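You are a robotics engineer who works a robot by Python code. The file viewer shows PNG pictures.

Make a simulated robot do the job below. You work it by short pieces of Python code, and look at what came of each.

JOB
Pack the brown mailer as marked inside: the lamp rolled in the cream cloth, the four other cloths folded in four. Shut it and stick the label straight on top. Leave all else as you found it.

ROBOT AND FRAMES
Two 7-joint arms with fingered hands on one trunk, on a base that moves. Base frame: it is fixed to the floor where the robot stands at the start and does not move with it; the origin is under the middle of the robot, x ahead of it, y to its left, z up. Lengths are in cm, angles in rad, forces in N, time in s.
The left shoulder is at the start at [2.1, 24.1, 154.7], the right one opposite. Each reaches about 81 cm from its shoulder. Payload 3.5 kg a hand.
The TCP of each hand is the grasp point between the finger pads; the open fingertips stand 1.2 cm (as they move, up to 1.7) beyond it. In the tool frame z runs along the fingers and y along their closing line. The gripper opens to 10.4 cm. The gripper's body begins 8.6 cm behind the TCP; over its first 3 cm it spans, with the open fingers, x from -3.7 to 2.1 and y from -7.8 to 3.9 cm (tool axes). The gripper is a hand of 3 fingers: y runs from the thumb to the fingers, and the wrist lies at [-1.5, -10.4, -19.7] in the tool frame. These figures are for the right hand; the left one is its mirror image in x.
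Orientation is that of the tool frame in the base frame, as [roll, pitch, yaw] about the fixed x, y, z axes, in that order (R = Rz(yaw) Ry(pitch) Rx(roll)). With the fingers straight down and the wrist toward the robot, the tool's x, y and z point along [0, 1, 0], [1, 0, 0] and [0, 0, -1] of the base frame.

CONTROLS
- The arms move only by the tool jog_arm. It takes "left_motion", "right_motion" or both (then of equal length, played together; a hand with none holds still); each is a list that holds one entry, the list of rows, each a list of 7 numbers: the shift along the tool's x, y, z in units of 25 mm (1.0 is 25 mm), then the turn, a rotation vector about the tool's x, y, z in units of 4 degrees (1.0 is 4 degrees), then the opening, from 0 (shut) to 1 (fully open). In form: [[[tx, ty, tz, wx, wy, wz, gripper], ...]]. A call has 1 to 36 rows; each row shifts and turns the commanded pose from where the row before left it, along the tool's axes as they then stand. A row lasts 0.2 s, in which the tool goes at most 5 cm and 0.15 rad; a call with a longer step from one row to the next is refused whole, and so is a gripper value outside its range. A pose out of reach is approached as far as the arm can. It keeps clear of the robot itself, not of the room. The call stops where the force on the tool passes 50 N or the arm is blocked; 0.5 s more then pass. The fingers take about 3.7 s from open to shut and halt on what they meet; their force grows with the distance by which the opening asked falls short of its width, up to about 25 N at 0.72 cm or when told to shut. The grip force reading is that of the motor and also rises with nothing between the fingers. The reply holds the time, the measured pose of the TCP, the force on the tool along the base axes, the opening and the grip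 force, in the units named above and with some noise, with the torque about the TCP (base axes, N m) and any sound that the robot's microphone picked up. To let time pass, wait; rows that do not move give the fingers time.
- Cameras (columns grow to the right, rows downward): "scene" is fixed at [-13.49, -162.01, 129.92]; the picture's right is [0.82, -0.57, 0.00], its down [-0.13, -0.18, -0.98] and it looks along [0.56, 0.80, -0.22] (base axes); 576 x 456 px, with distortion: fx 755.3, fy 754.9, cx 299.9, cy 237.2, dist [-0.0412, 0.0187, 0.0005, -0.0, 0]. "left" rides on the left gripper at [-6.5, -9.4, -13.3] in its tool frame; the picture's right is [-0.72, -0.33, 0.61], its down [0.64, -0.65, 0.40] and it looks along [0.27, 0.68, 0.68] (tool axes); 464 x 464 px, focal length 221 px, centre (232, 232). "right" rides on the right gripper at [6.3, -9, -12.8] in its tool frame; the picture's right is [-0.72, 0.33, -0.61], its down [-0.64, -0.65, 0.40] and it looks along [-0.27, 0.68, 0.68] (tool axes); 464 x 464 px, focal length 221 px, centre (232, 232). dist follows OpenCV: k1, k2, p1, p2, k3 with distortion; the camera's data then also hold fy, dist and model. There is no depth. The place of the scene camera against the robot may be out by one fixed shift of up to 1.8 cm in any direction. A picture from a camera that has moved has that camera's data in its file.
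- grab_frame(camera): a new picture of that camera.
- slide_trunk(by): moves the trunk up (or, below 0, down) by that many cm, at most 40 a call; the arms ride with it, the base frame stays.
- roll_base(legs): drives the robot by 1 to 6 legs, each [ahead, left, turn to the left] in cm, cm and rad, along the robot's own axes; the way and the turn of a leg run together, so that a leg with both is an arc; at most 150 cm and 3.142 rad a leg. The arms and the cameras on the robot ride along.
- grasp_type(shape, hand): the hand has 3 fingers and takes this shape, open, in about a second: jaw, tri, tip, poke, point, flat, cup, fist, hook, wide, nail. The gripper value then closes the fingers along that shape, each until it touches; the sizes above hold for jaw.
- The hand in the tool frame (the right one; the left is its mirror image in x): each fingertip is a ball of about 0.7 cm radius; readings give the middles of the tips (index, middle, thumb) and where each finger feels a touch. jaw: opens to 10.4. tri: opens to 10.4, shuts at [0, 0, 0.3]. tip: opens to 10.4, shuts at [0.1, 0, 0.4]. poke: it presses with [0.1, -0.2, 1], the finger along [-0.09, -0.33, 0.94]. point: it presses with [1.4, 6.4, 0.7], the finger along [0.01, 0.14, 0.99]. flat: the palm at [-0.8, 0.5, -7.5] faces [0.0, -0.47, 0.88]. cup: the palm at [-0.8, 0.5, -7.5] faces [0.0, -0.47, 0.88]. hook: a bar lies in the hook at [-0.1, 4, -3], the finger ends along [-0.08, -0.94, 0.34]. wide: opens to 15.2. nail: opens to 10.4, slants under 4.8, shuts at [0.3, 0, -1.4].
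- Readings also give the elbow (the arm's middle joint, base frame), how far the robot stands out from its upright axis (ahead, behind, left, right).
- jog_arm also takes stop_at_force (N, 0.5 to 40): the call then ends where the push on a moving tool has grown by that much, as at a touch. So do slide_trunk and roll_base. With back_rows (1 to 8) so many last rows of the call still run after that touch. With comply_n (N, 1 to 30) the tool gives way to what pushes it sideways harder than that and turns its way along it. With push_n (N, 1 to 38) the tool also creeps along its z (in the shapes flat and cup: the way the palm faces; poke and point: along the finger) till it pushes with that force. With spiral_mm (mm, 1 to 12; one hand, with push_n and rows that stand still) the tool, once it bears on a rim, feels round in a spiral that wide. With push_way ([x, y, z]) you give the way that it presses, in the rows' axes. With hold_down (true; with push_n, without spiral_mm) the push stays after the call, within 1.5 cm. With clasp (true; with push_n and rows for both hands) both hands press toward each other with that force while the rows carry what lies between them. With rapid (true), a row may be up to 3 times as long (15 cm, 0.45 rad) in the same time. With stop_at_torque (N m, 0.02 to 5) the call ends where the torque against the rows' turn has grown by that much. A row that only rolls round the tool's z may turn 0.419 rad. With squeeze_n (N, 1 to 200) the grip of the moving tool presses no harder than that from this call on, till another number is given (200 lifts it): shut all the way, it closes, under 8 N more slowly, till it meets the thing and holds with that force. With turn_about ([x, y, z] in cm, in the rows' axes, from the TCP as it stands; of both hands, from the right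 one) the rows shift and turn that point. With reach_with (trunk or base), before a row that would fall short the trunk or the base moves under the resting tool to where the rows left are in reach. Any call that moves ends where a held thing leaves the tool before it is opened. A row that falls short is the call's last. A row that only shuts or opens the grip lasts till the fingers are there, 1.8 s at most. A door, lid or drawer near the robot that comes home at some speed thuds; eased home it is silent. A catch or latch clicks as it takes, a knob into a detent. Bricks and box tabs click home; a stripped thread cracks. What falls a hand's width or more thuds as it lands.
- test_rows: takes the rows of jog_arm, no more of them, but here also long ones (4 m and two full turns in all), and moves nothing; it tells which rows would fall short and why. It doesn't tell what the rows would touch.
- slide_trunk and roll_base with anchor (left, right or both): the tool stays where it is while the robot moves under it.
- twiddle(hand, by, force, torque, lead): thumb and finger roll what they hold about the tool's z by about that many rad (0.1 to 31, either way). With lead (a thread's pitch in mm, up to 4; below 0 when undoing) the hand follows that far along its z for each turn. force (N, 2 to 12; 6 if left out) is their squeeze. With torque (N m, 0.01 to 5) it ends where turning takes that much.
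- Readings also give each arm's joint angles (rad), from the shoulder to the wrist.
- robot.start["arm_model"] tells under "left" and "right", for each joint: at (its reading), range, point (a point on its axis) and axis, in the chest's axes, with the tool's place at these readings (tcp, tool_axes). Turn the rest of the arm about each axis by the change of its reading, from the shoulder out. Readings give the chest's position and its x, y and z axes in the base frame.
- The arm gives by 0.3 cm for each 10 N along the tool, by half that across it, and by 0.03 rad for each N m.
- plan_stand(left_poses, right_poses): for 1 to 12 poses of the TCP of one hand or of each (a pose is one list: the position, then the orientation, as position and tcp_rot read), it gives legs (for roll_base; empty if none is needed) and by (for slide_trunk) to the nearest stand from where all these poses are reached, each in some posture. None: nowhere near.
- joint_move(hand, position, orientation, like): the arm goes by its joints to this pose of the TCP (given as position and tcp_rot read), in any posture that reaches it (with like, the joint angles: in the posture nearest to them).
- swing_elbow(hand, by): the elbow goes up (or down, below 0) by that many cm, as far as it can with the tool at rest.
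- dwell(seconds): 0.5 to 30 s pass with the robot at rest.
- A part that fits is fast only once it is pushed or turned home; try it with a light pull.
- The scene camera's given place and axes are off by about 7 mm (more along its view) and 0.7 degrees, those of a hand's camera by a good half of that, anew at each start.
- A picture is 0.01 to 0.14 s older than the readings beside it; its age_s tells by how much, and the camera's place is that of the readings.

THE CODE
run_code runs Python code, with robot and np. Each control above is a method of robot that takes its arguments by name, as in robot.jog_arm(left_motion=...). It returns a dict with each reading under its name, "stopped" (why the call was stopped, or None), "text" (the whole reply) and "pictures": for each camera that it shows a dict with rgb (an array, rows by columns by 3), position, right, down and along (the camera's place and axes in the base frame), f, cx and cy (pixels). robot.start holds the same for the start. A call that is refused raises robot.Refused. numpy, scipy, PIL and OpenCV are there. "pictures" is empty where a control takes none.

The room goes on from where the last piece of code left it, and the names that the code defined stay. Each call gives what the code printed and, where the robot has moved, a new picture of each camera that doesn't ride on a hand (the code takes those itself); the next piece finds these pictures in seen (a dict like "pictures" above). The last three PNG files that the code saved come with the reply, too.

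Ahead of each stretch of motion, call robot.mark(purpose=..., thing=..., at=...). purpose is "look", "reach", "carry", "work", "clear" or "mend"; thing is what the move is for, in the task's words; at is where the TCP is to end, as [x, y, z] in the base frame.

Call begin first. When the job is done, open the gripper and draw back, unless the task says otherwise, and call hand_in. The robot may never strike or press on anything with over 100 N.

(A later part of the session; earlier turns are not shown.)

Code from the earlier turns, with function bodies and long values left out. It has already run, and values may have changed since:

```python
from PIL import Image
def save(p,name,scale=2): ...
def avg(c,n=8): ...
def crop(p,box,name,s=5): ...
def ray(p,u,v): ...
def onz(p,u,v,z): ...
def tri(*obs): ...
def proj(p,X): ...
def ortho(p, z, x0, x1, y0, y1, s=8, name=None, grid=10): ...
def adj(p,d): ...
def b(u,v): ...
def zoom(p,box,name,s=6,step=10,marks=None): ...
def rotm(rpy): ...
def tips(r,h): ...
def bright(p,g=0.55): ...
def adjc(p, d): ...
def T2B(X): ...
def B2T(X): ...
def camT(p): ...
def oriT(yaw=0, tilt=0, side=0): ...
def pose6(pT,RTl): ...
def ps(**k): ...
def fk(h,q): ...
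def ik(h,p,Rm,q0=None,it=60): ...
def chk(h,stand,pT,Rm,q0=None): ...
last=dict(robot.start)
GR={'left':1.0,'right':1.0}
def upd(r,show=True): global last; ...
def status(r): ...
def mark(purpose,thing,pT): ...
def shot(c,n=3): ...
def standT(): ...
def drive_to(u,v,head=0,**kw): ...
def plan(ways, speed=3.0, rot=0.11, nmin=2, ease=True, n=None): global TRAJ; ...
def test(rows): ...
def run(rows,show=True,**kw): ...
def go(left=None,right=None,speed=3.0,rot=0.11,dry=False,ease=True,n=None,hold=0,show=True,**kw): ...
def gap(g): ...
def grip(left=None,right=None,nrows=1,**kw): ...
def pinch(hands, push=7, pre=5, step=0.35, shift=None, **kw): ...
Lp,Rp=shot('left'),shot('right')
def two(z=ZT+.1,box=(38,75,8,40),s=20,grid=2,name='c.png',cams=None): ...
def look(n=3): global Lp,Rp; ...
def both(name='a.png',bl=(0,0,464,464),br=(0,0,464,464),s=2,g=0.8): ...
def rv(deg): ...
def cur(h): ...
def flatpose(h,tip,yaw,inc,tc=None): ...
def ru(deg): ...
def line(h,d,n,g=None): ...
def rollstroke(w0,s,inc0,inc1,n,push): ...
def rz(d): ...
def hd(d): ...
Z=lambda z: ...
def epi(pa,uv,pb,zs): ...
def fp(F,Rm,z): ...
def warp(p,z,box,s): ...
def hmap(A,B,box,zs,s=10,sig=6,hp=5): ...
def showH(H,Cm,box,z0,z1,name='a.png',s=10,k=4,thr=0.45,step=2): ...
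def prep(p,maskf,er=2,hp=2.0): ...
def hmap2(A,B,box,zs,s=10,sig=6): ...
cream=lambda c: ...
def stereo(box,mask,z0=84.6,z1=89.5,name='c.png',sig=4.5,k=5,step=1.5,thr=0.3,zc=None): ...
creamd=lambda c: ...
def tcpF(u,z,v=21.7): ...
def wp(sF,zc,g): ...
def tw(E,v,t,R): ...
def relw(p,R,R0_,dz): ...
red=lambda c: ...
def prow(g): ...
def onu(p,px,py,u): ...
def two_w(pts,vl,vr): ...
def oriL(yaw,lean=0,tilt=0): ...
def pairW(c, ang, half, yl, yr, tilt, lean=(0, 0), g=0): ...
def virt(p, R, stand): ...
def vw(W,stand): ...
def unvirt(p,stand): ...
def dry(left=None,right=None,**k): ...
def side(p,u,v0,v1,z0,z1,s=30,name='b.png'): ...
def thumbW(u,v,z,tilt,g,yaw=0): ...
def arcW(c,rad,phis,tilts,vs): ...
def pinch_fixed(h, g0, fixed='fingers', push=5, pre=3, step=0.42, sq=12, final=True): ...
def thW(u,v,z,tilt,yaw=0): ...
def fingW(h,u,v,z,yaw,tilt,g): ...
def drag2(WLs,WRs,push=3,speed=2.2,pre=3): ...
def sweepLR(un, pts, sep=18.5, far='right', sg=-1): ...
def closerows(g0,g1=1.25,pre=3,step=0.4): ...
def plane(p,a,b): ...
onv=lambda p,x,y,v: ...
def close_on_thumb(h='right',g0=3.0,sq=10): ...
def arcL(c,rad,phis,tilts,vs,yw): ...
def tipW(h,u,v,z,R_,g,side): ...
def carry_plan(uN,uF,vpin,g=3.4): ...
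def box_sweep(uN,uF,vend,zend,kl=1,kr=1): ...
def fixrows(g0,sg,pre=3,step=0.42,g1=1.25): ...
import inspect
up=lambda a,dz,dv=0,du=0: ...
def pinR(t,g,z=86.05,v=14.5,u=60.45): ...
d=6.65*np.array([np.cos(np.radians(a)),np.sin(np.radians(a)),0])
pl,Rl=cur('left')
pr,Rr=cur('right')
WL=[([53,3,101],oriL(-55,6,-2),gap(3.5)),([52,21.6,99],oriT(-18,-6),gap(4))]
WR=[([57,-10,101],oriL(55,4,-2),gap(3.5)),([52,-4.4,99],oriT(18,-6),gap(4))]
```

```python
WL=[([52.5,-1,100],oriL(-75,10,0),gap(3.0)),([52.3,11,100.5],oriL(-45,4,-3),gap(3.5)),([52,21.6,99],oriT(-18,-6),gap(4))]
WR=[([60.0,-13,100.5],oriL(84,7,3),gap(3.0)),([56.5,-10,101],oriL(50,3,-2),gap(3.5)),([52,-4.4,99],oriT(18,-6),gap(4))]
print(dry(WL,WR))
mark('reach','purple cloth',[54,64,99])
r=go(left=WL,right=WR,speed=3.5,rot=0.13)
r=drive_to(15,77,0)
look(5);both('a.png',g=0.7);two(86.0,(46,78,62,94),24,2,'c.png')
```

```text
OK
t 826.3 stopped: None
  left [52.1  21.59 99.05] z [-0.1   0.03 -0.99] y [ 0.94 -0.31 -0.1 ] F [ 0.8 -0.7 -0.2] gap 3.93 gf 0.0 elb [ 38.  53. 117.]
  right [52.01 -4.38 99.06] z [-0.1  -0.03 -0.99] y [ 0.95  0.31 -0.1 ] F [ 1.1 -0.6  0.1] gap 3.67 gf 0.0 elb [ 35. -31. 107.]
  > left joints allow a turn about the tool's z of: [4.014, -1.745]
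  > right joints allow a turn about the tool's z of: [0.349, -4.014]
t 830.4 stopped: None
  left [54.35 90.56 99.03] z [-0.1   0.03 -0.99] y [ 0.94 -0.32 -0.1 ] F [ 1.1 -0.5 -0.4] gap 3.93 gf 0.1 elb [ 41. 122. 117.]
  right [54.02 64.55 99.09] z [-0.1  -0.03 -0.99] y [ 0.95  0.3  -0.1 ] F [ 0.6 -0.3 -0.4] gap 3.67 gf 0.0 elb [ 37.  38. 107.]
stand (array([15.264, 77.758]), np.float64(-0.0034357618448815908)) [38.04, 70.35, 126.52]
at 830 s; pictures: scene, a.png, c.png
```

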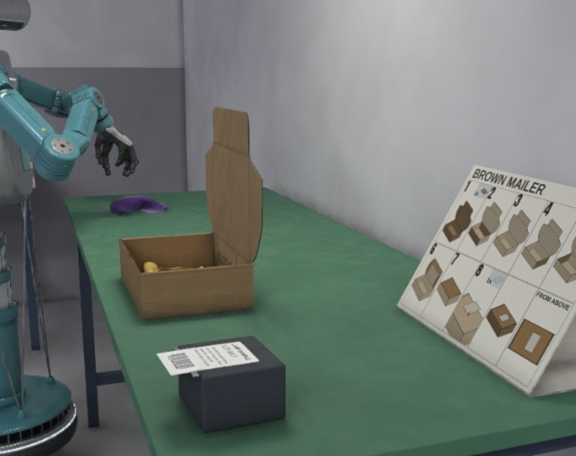

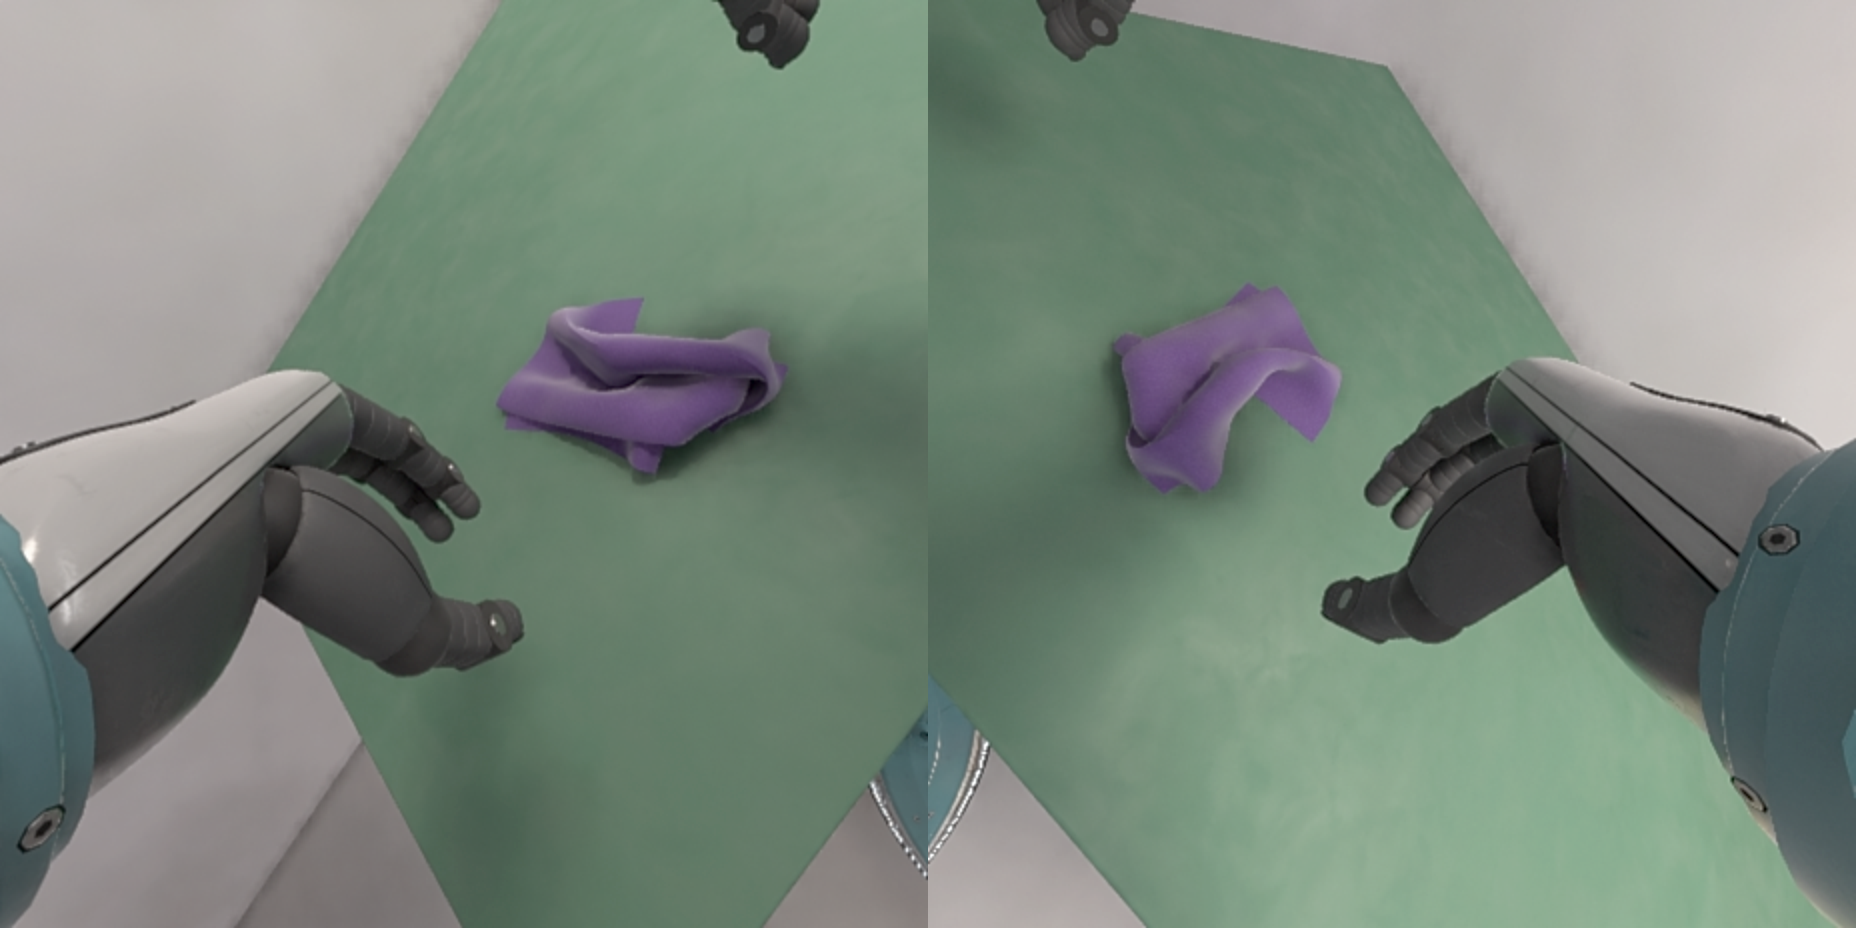

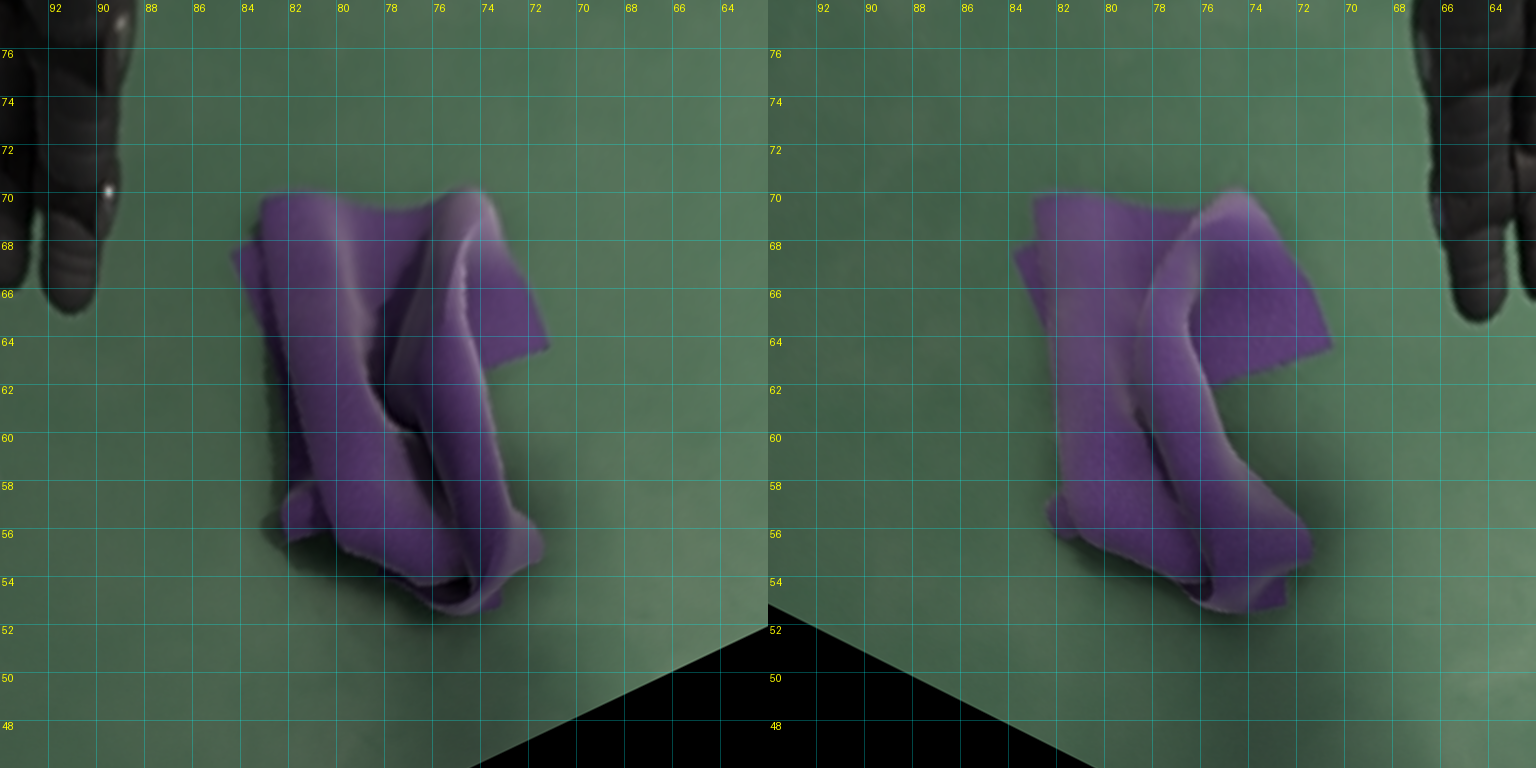

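```python
look(10)
both('a.png',(235,130,405,260),(80,125,220,260),6,0.55)
two(85.2,(48,74,66,88),36,2,'c.png',cams=(bright(Lp,0.55),bright(Rp,0.55)))
S=shot('scene',8);Image.fromarray(bright(S,0.6)['rgb']).crop((95,185,185,225)).resize((1440,640),Image.BICUBIC).save('s.png')
```

```text
at 830 s; pictures: a.png, c.png, s.png
```

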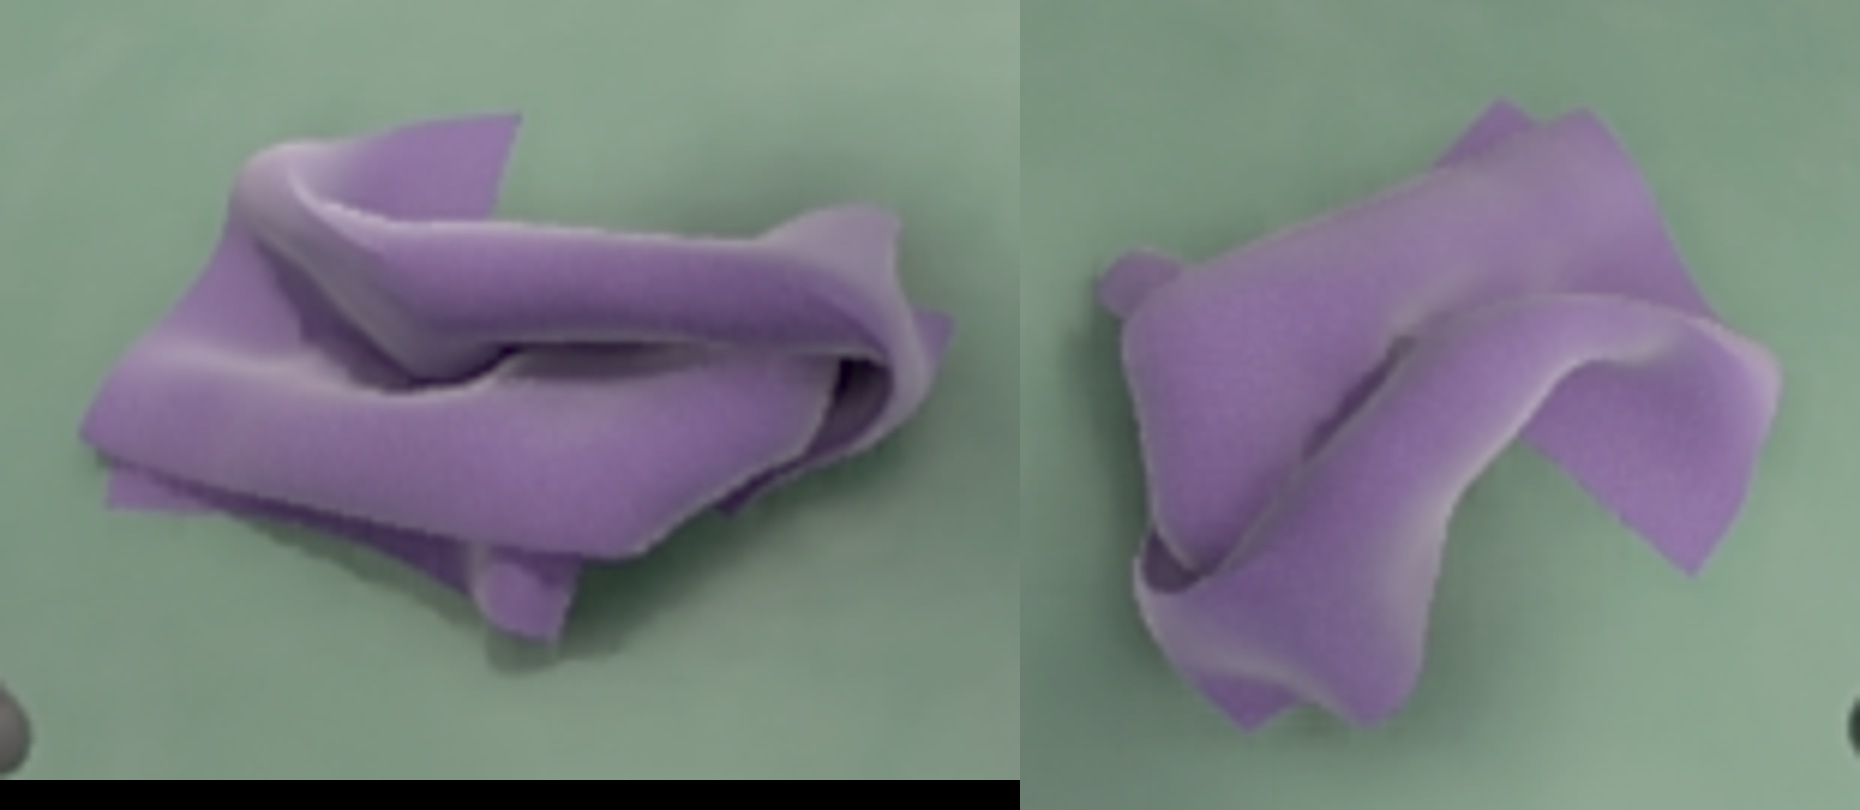

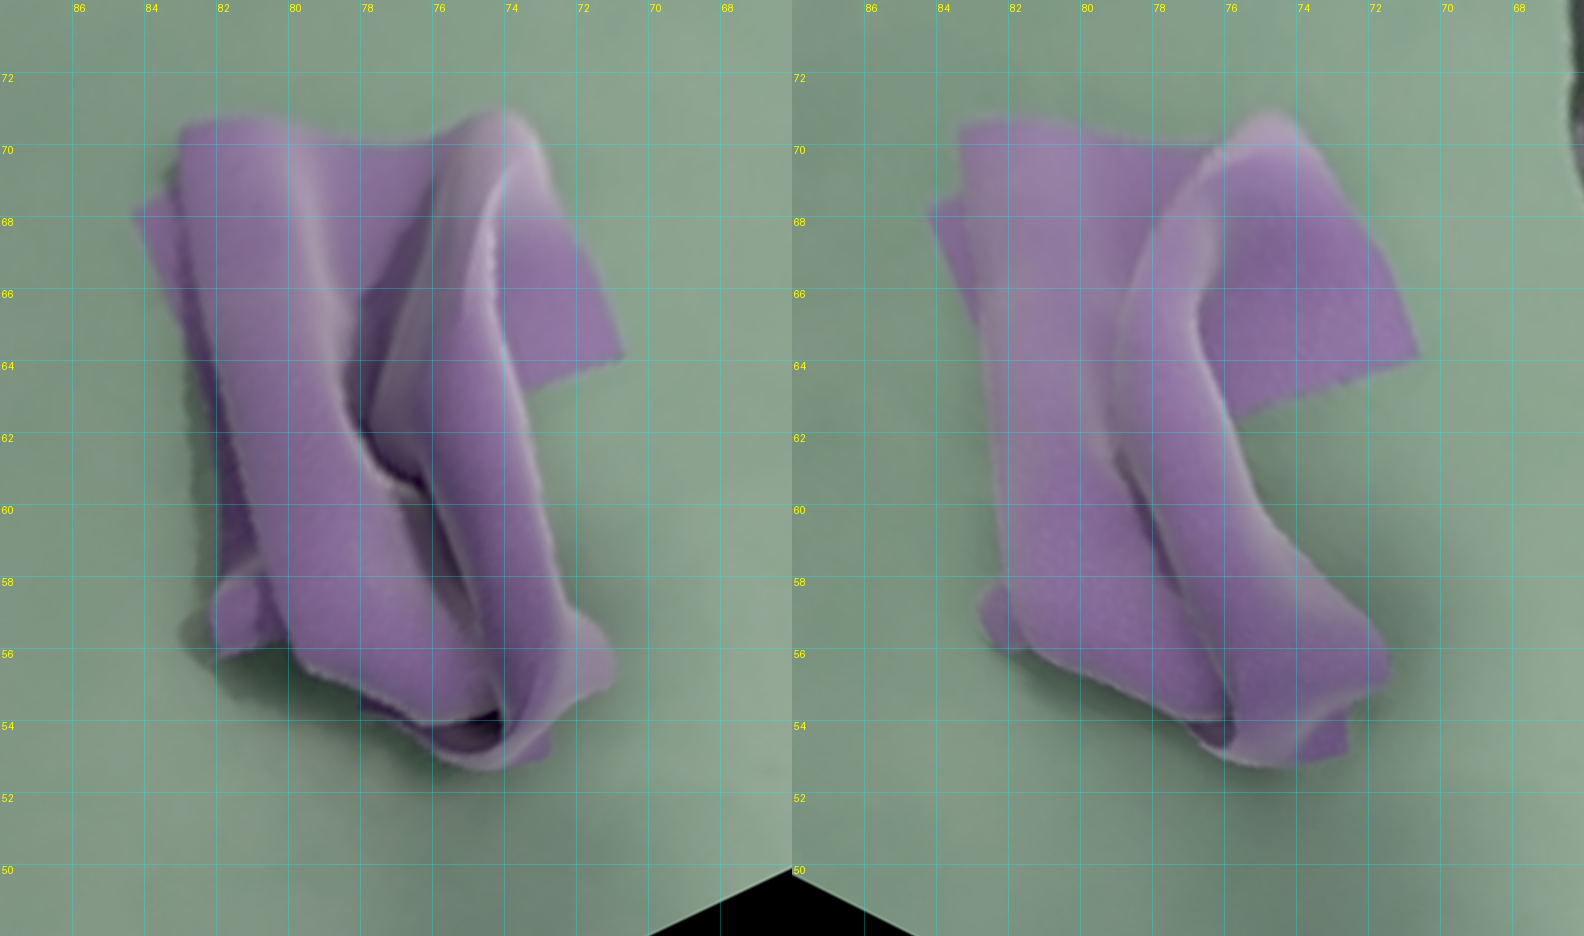

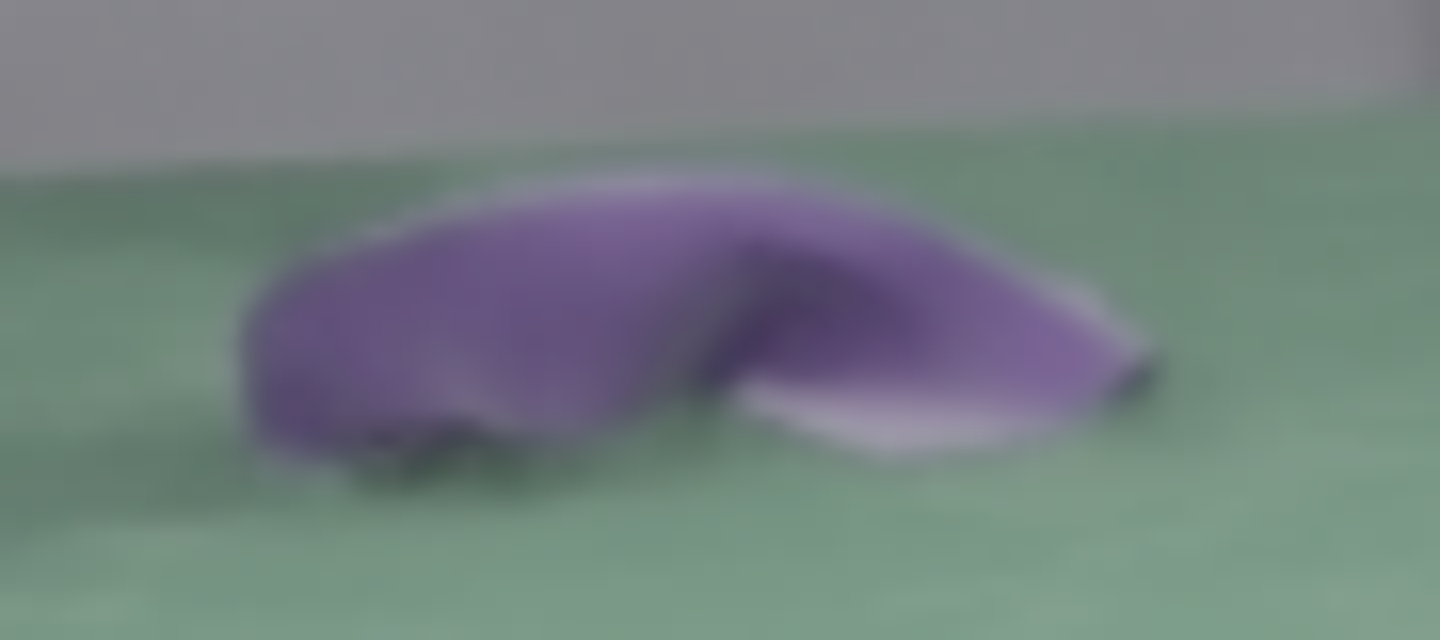

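```python
mark('reach','purple cloth',[65,72.5,86])
for h in('left','right'):
    r=upd(robot.grasp_type(shape='poke',hand=h));GR[h]=1.0
print(last['left_fingertips'],last['right_fingertips'],last['left_finger_gap'])
look(3);both('a.png')
for nm,(a,b) in {'A':((521,114),(1693,577)),'B':((108,508),(1502,98)),'C':((952,318),(1250,730)),'D':((557,642),(1103,300))}.items():
    pa=(235+a[0]/6,130+a[1]/6);pb=(80+(b[0]-1020)/6,125+b[1]/6)
    print(nm,pa,pb)
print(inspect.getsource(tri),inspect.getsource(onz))
```

```text
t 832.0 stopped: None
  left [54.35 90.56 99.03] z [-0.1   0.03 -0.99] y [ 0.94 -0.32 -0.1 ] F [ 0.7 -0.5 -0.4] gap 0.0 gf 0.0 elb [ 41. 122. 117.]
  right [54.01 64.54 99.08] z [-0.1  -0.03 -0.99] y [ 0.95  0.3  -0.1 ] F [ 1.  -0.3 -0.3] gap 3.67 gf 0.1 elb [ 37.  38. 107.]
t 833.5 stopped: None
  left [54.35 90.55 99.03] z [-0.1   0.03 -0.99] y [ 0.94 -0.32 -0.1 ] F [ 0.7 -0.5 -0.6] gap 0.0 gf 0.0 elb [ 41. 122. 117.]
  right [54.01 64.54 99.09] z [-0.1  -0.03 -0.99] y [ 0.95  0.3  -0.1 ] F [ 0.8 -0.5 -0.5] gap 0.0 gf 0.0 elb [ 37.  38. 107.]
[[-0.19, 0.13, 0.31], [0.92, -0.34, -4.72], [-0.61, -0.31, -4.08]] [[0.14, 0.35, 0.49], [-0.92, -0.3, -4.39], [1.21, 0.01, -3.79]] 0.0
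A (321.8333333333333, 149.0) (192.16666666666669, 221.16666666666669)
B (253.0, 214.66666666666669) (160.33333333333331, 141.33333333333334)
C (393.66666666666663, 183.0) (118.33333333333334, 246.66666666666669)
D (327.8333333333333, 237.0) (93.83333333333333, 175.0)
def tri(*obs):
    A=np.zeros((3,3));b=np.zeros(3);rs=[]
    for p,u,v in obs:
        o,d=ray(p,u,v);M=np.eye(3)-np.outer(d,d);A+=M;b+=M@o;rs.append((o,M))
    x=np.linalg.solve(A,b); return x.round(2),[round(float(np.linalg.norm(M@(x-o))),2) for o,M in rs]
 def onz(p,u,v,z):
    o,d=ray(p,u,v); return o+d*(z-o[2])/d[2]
at 834 s; pictures: scene, a.png
```

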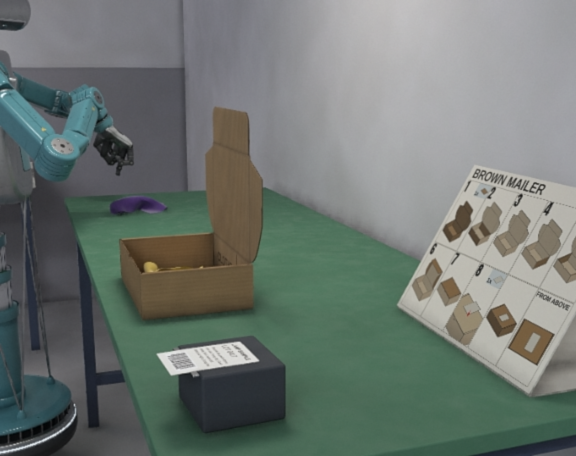

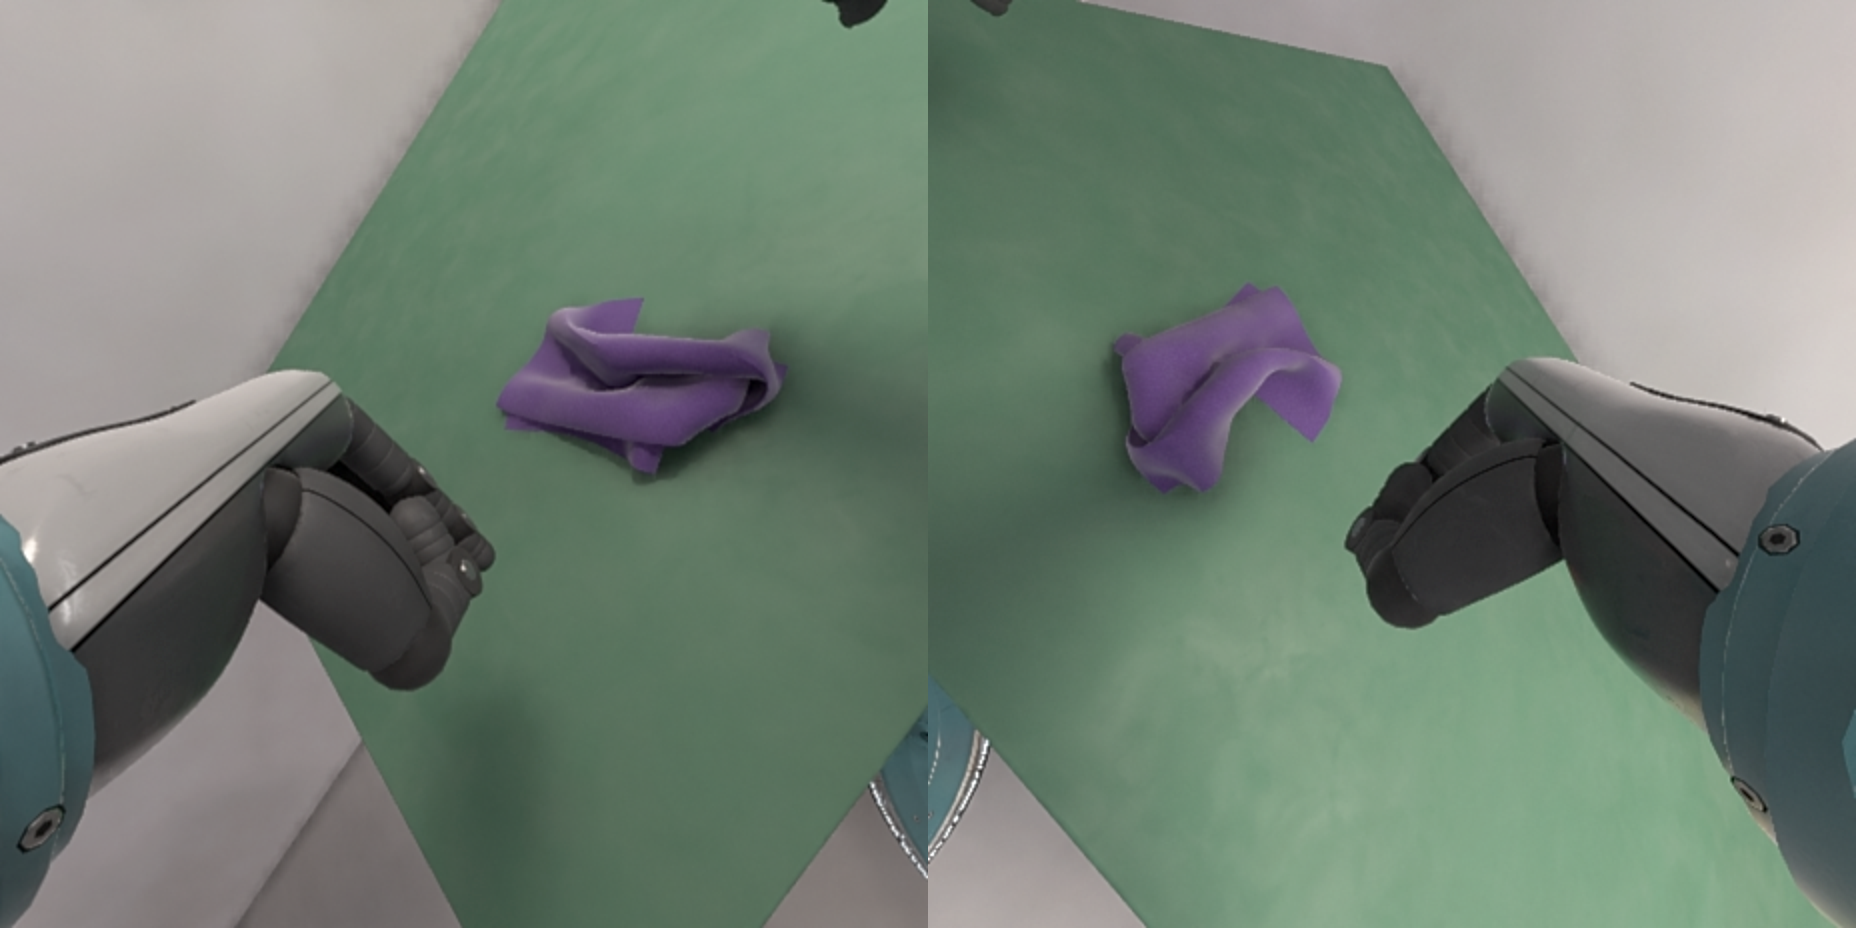

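```python
look(6)
for nm,pa,pb in [('A',(321.8,149),(192.2,221.2)),('B',(253,214.7),(160.3,141.3)),('C',(393.7,183),(118.3,246.7)),('D',(327.8,237),(93.8,175))]:
    print(nm,tri((Lp,*pa),(Rp,*pb)),onz(Lp,*pa,85.1).round(2),onz(Rp,*pb,85.1).round(2))
def pokeW(h,u,v,z,yaw,tilt,side=0):
    R_=oriT(yaw,tilt,side);off=np.array([0.14,0.3,0.45]) if h=='right' else np.array([-0.17,0.15,0.35])
    return (list(np.array([u,v,z])-R_@off),R_,1.0)
print(oriT(0,0,10)@[0,0,1])
WL=[pokeW('left',64,87,94,-25,5),pokeW('left',67.6,84.1,88.0,-25,10)]
WR=[pokeW('right',62,69,94,25,5),pokeW('right',64.9,72.2,88.0,25,10)]
print(dry(WL,WR))
```

```text
A (array([64.34, 70.48, 84.8 ]), [0.08, 0.08]) [64.04 70.67 85.1 ] [64.22 70.45 85.1 ]
B (array([68.29, 84.31, 84.86]), [0.11, 0.11]) [67.94 84.34 85.1 ] [68.24 84.22 85.1 ]
C (array([53.19, 72.56, 84.74]), [0.09, 0.09]) [52.99 72.75 85.1 ] [53.17 72.5  85.1 ]
D (array([55.81, 81.9 , 85.16]), [0.15, 0.15]) [55.68 81.9  85.1 ] [56.   81.95 85.1 ]
[ 0.     0.174 -0.985]
OK
at 834 s; pictures: scene
```

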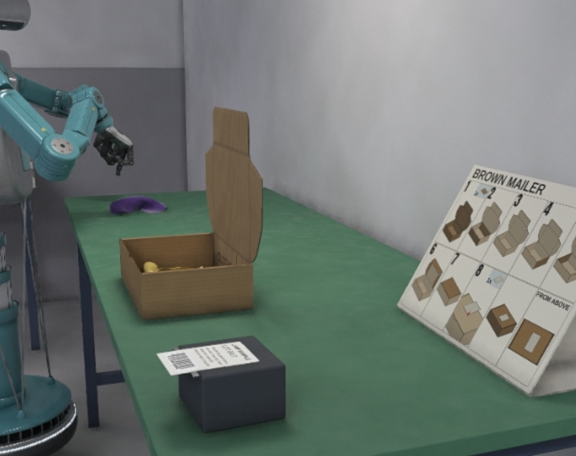

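```python
WL=[pokeW('left',64,87,94,-25,3,-5),pokeW('left',67.7,83.8,87.6,-25,8,-10)]
WR=[pokeW('right',62,69,94,25,3,5),pokeW('right',64.9,72.1,87.6,25,8,10)]
print(dry(WL,WR))
r=go(left=WL,right=WR,speed=2.6)
look(5);both('a.png',(120,150,330,360),(110,150,320,360),4.3,0.6)
two(85.1,(56,76,66,90),36,2,'c.png',cams=(bright(Lp,0.55),bright(Rp,0.55)))
print([B2T(tips(last,h)[0]).round(2) for h in('left','right')])
```

```text
OK
t 836.0 stopped: None
  left [67.57 84.06 87.9 ] z [ 0.05 -0.22 -0.97] y [ 0.9  -0.42  0.14] F [ 0.3 -0.6 -0.6] gap 0.0 gf 0.1 elb [ 41. 116. 110.]
  right [64.61 71.78 87.89] z [ 0.05  0.21 -0.98] y [0.9  0.42 0.14] F [ 1.  -1.  -0.2] gap 0.0 gf 0.0 elb [ 35.  42. 103.]
  > left joints allow a turn about the tool's z of: [0.349, -2.443]
  > right joints allow a turn about the tool's z of: [1.92, -2.269]
[array([67.62, 83.77, 87.65]), array([64.61, 72.11, 87.64])]
at 836 s; pictures: scene, a.png, c.png
```

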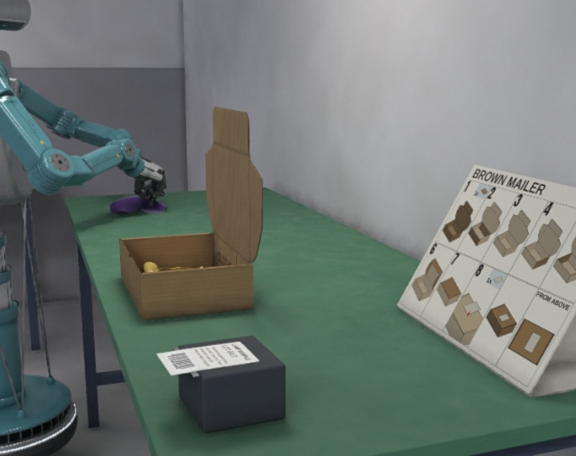

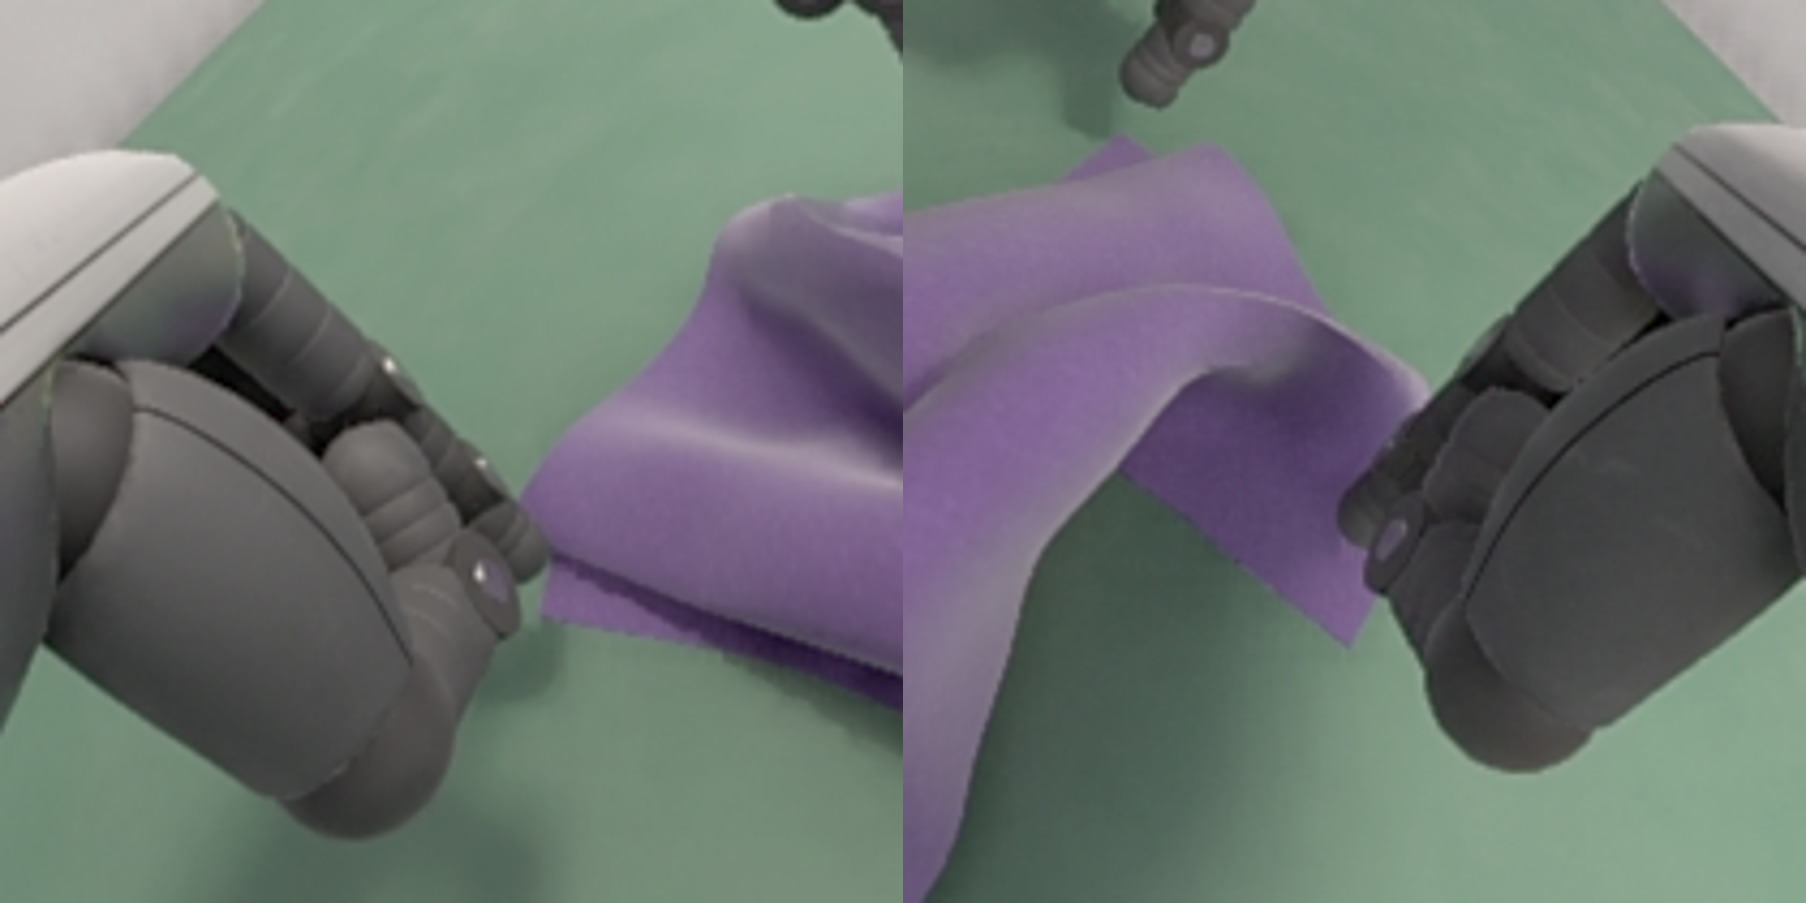

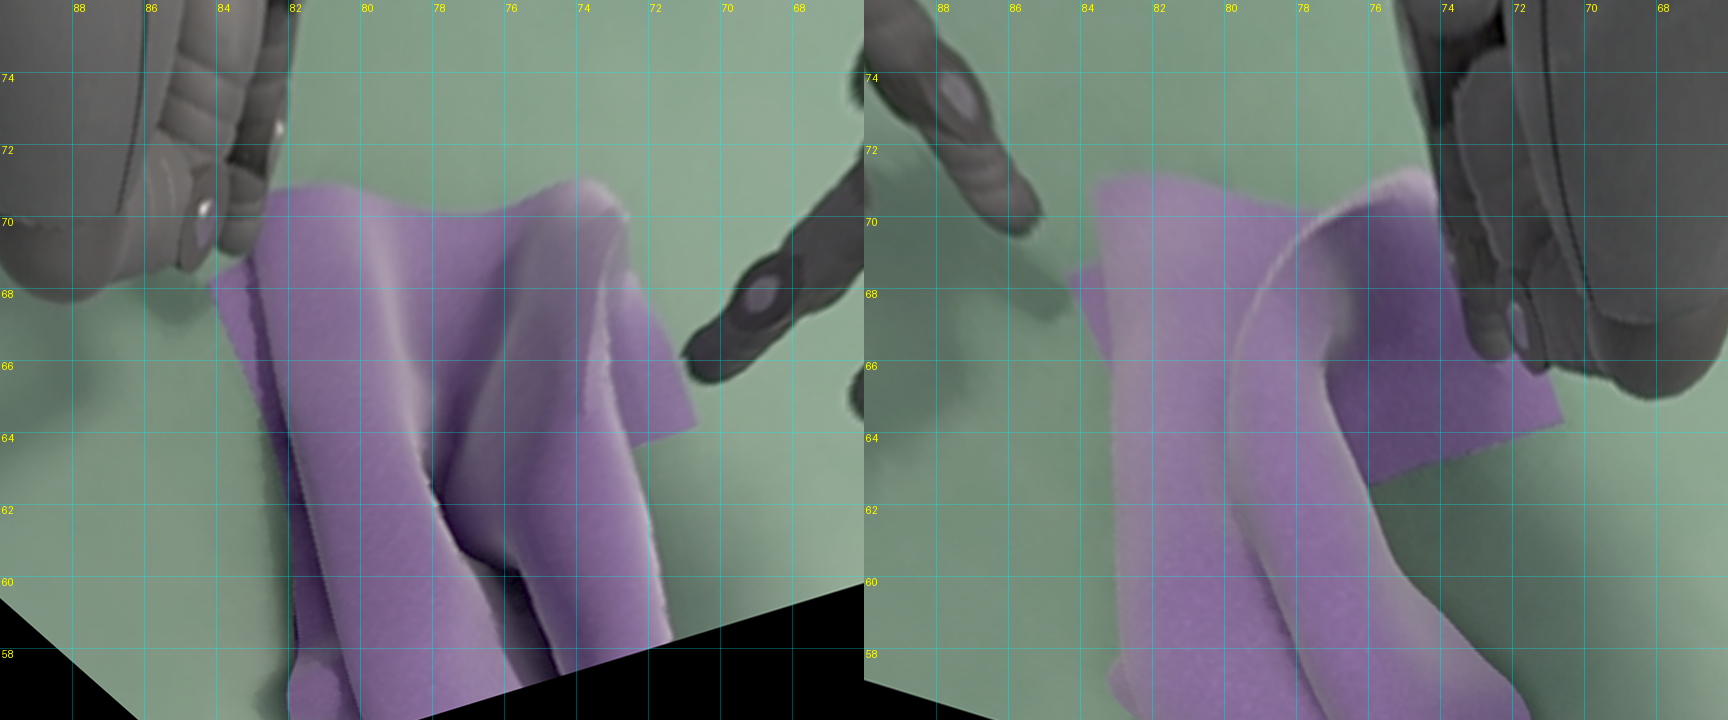

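```python
r=go(left=[pokeW('left',67.8,83.55,85.85,-25,8,-10)],right=[pokeW('right',65.3,72.1,85.85,25,8,10)],speed=1.0)
print([B2T(tips(last,h)[0]).round(2) for h in('left','right')])
mark('work','purple cloth',[65.5,67.5,86])
r=drag2([pokeW('left',67.2,86.0,85.85,-25,8,-10),pokeW('left',66.3,88.0,85.85,-25,8,-10)],[pokeW('right',65.5,70,85.85,25,8,10),pokeW('right',65.8,68.0,85.85,25,8,10)],push=3.5,speed=1.0,pre=4)
look(4);both('a.png',g=0.7)
two(85.3,(46,76,62,94),24,2,'c.png',cams=(bright(Lp,0.55),bright(Rp,0.55)))
print([B2T(tips(last,h)[0]).round(2) for h in('left','right')])
```

```text
t 837.1 stopped: None
  left [67.85 83.9  86.15] z [ 0.05 -0.22 -0.97] y [ 0.9  -0.42  0.14] F [ 0.1 -0.2 -0.8] gap 0.0 gf 0.1 elb [ 41. 116. 109.]
  right [65.14 71.7  86.3 ] z [ 0.05  0.22 -0.97] y [0.9  0.42 0.14] F [ 0.7 -0.5 -0.3] gap 0.0 gf 0.1 elb [ 35.  43. 102.]
  > left joints allow a turn about the tool's z of: [0.349, -2.443]
  > right joints allow a turn about the tool's z of: [1.745, -2.094]
[array([67.9 , 83.61, 85.9 ]), array([65.14, 72.04, 86.06])]
t 839.8 stopped: None
  left [66.09 88.24 85.9 ] z [ 0.05 -0.21 -0.98] y [ 0.9  -0.42  0.14] F [ 0.4 -1.   1.2] gap 0.0 gf 0.1 elb [ 39. 119. 110.]
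  right [65.52 67.72 86.01] z [ 0.05  0.22 -0.97] y [0.9  0.42 0.14] F [0.9 0.  2.1] gap 0.0 gf 0.1 elb [ 34.  40. 103.]
  > left joints allow a turn about the tool's z of: [0.349, -2.793]
  > right joints allow a turn about the tool's z of: [2.967, -2.094]
[array([65.69, 88.1 , 85.75]), array([65.33, 67.91, 85.82])]
at 841 s; pictures: scene, a.png, c.png
```

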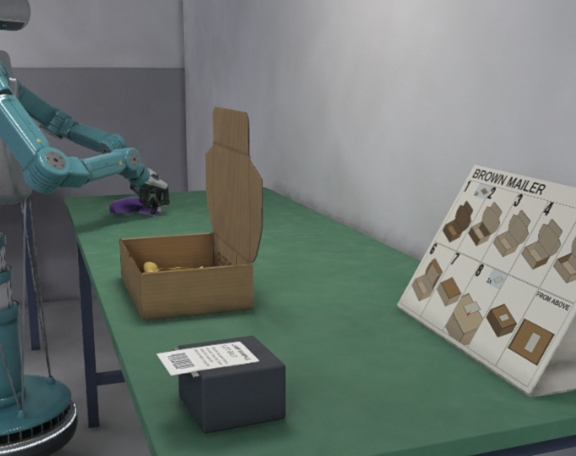

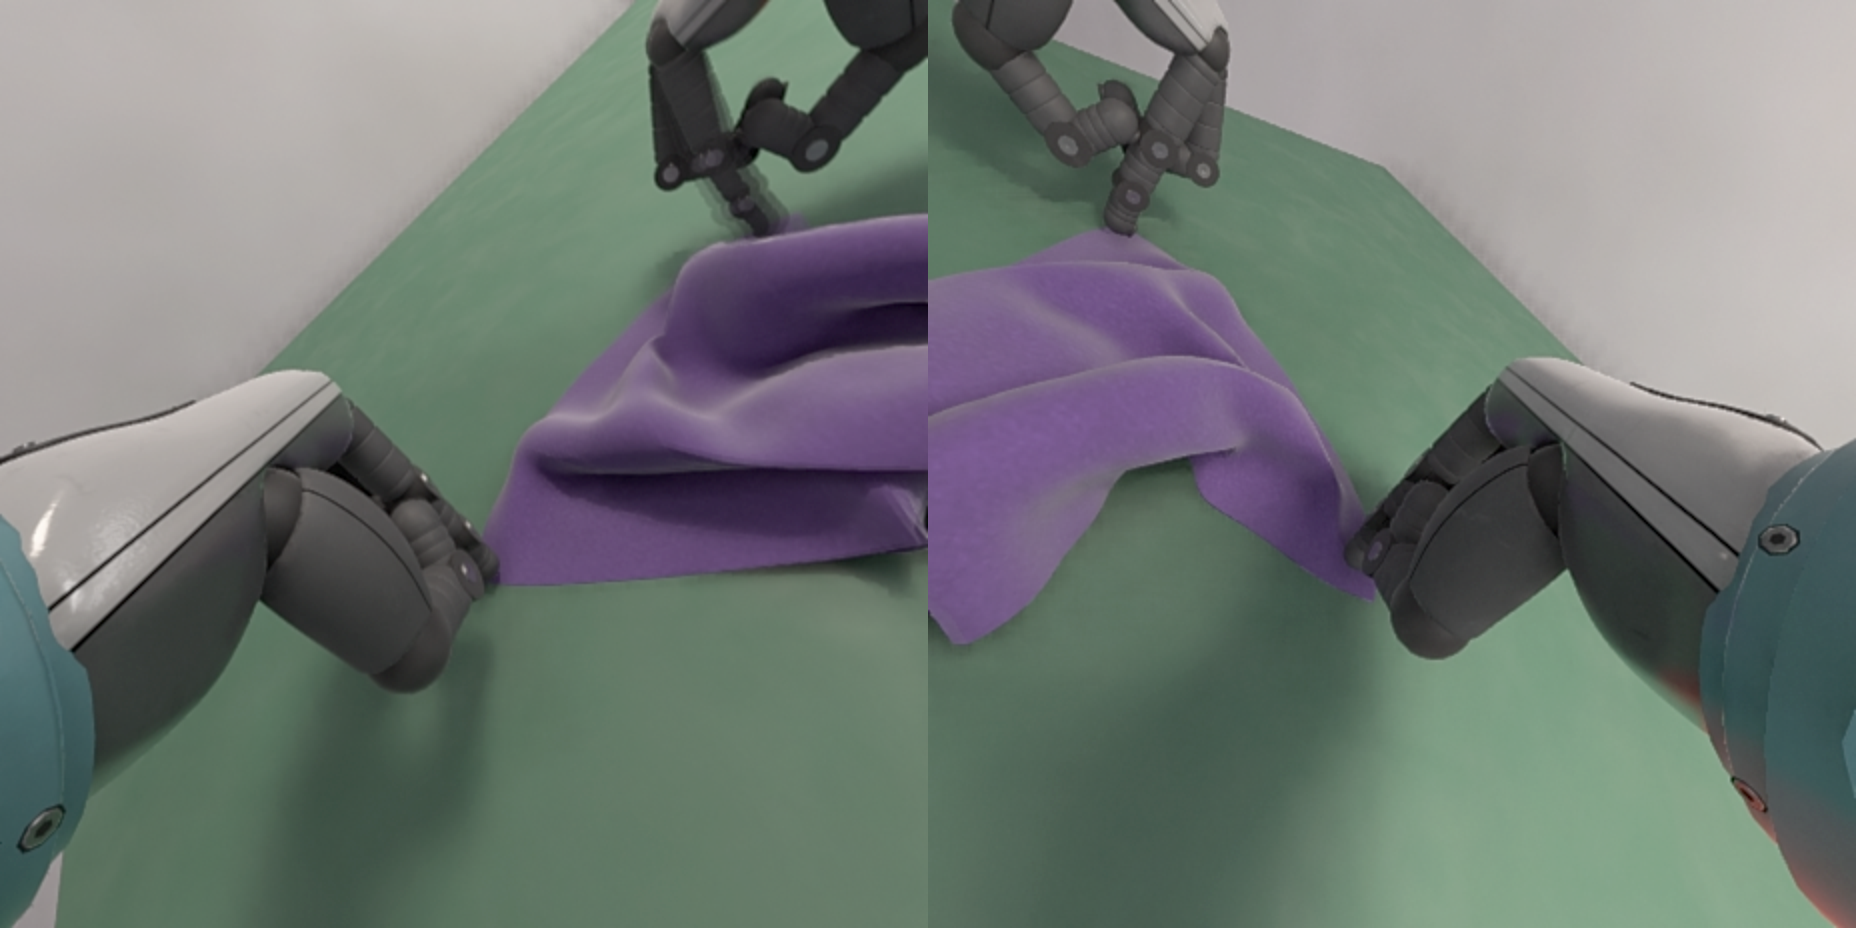

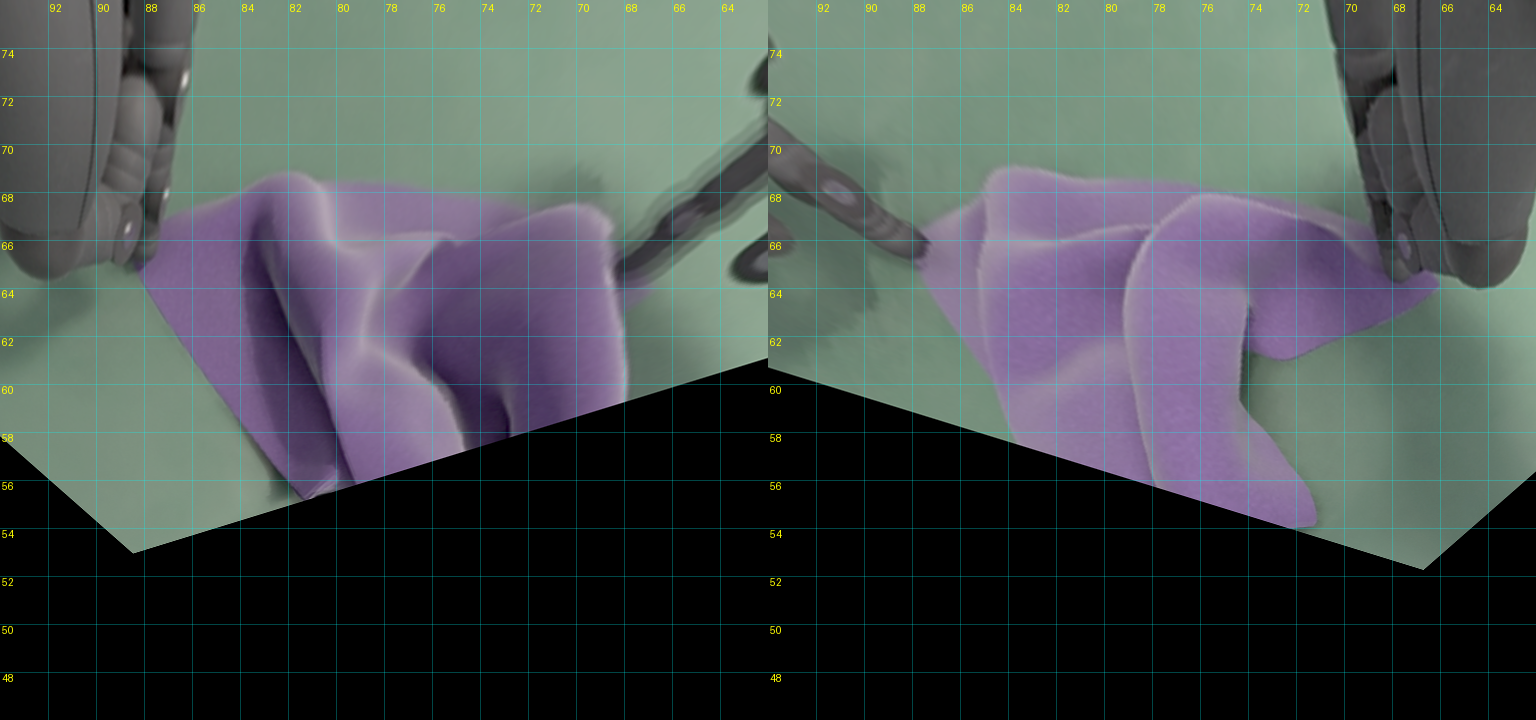

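```python
mark('work','purple cloth',[65.1,86.4,86])
r=go(left=[pokeW('left',65.7,88.0,86.8,-23,8,-10),pokeW('left',65.2,86.6,86.8,-12,8,-10),pokeW('left',65.1,86.4,85.7,-12,8,-10)],speed=1.0)
look(3);both('a.png',g=0.7)
DL=[pokeW('left',62,87.8,85.75,-35,8,-6),pokeW('left',55,88.1,85.75,-44,5,-4),pokeW('left',44,88.1,85.75,-44,2,-4)]
DR=[pokeW('right',62,67.6,85.8,55,8,6),pokeW('right',55,67.5,85.8,70,5,4),pokeW('right',44,67.5,85.8,70,2,4)]
print(dry(DL,DR))
print([B2T(tips(last,h)[0]).round(2) for h in('left','right')])
```

```text
t 842.5 stopped: None
  left [64.96 86.71 85.91] z [ 0.1  -0.2  -0.98] y [ 0.97 -0.21  0.14] F [ 0.3 -0.3  0.6] gap 0.0 gf 0.1 elb [ 38. 117. 107.]
  right [65.48 67.68 85.92] z [ 0.05  0.21 -0.98] y [0.9  0.42 0.14] F [1.2 0.1 2. ] gap 0.0 gf 0.0 elb [ 34.  40. 103.]
  > left joints allow a turn about the tool's z of: [0.698, -2.793]
OK
[array([64.68, 86.45, 85.74]), array([64.77, 67.61, 85.93])]
at 842 s; pictures: scene, a.png
```

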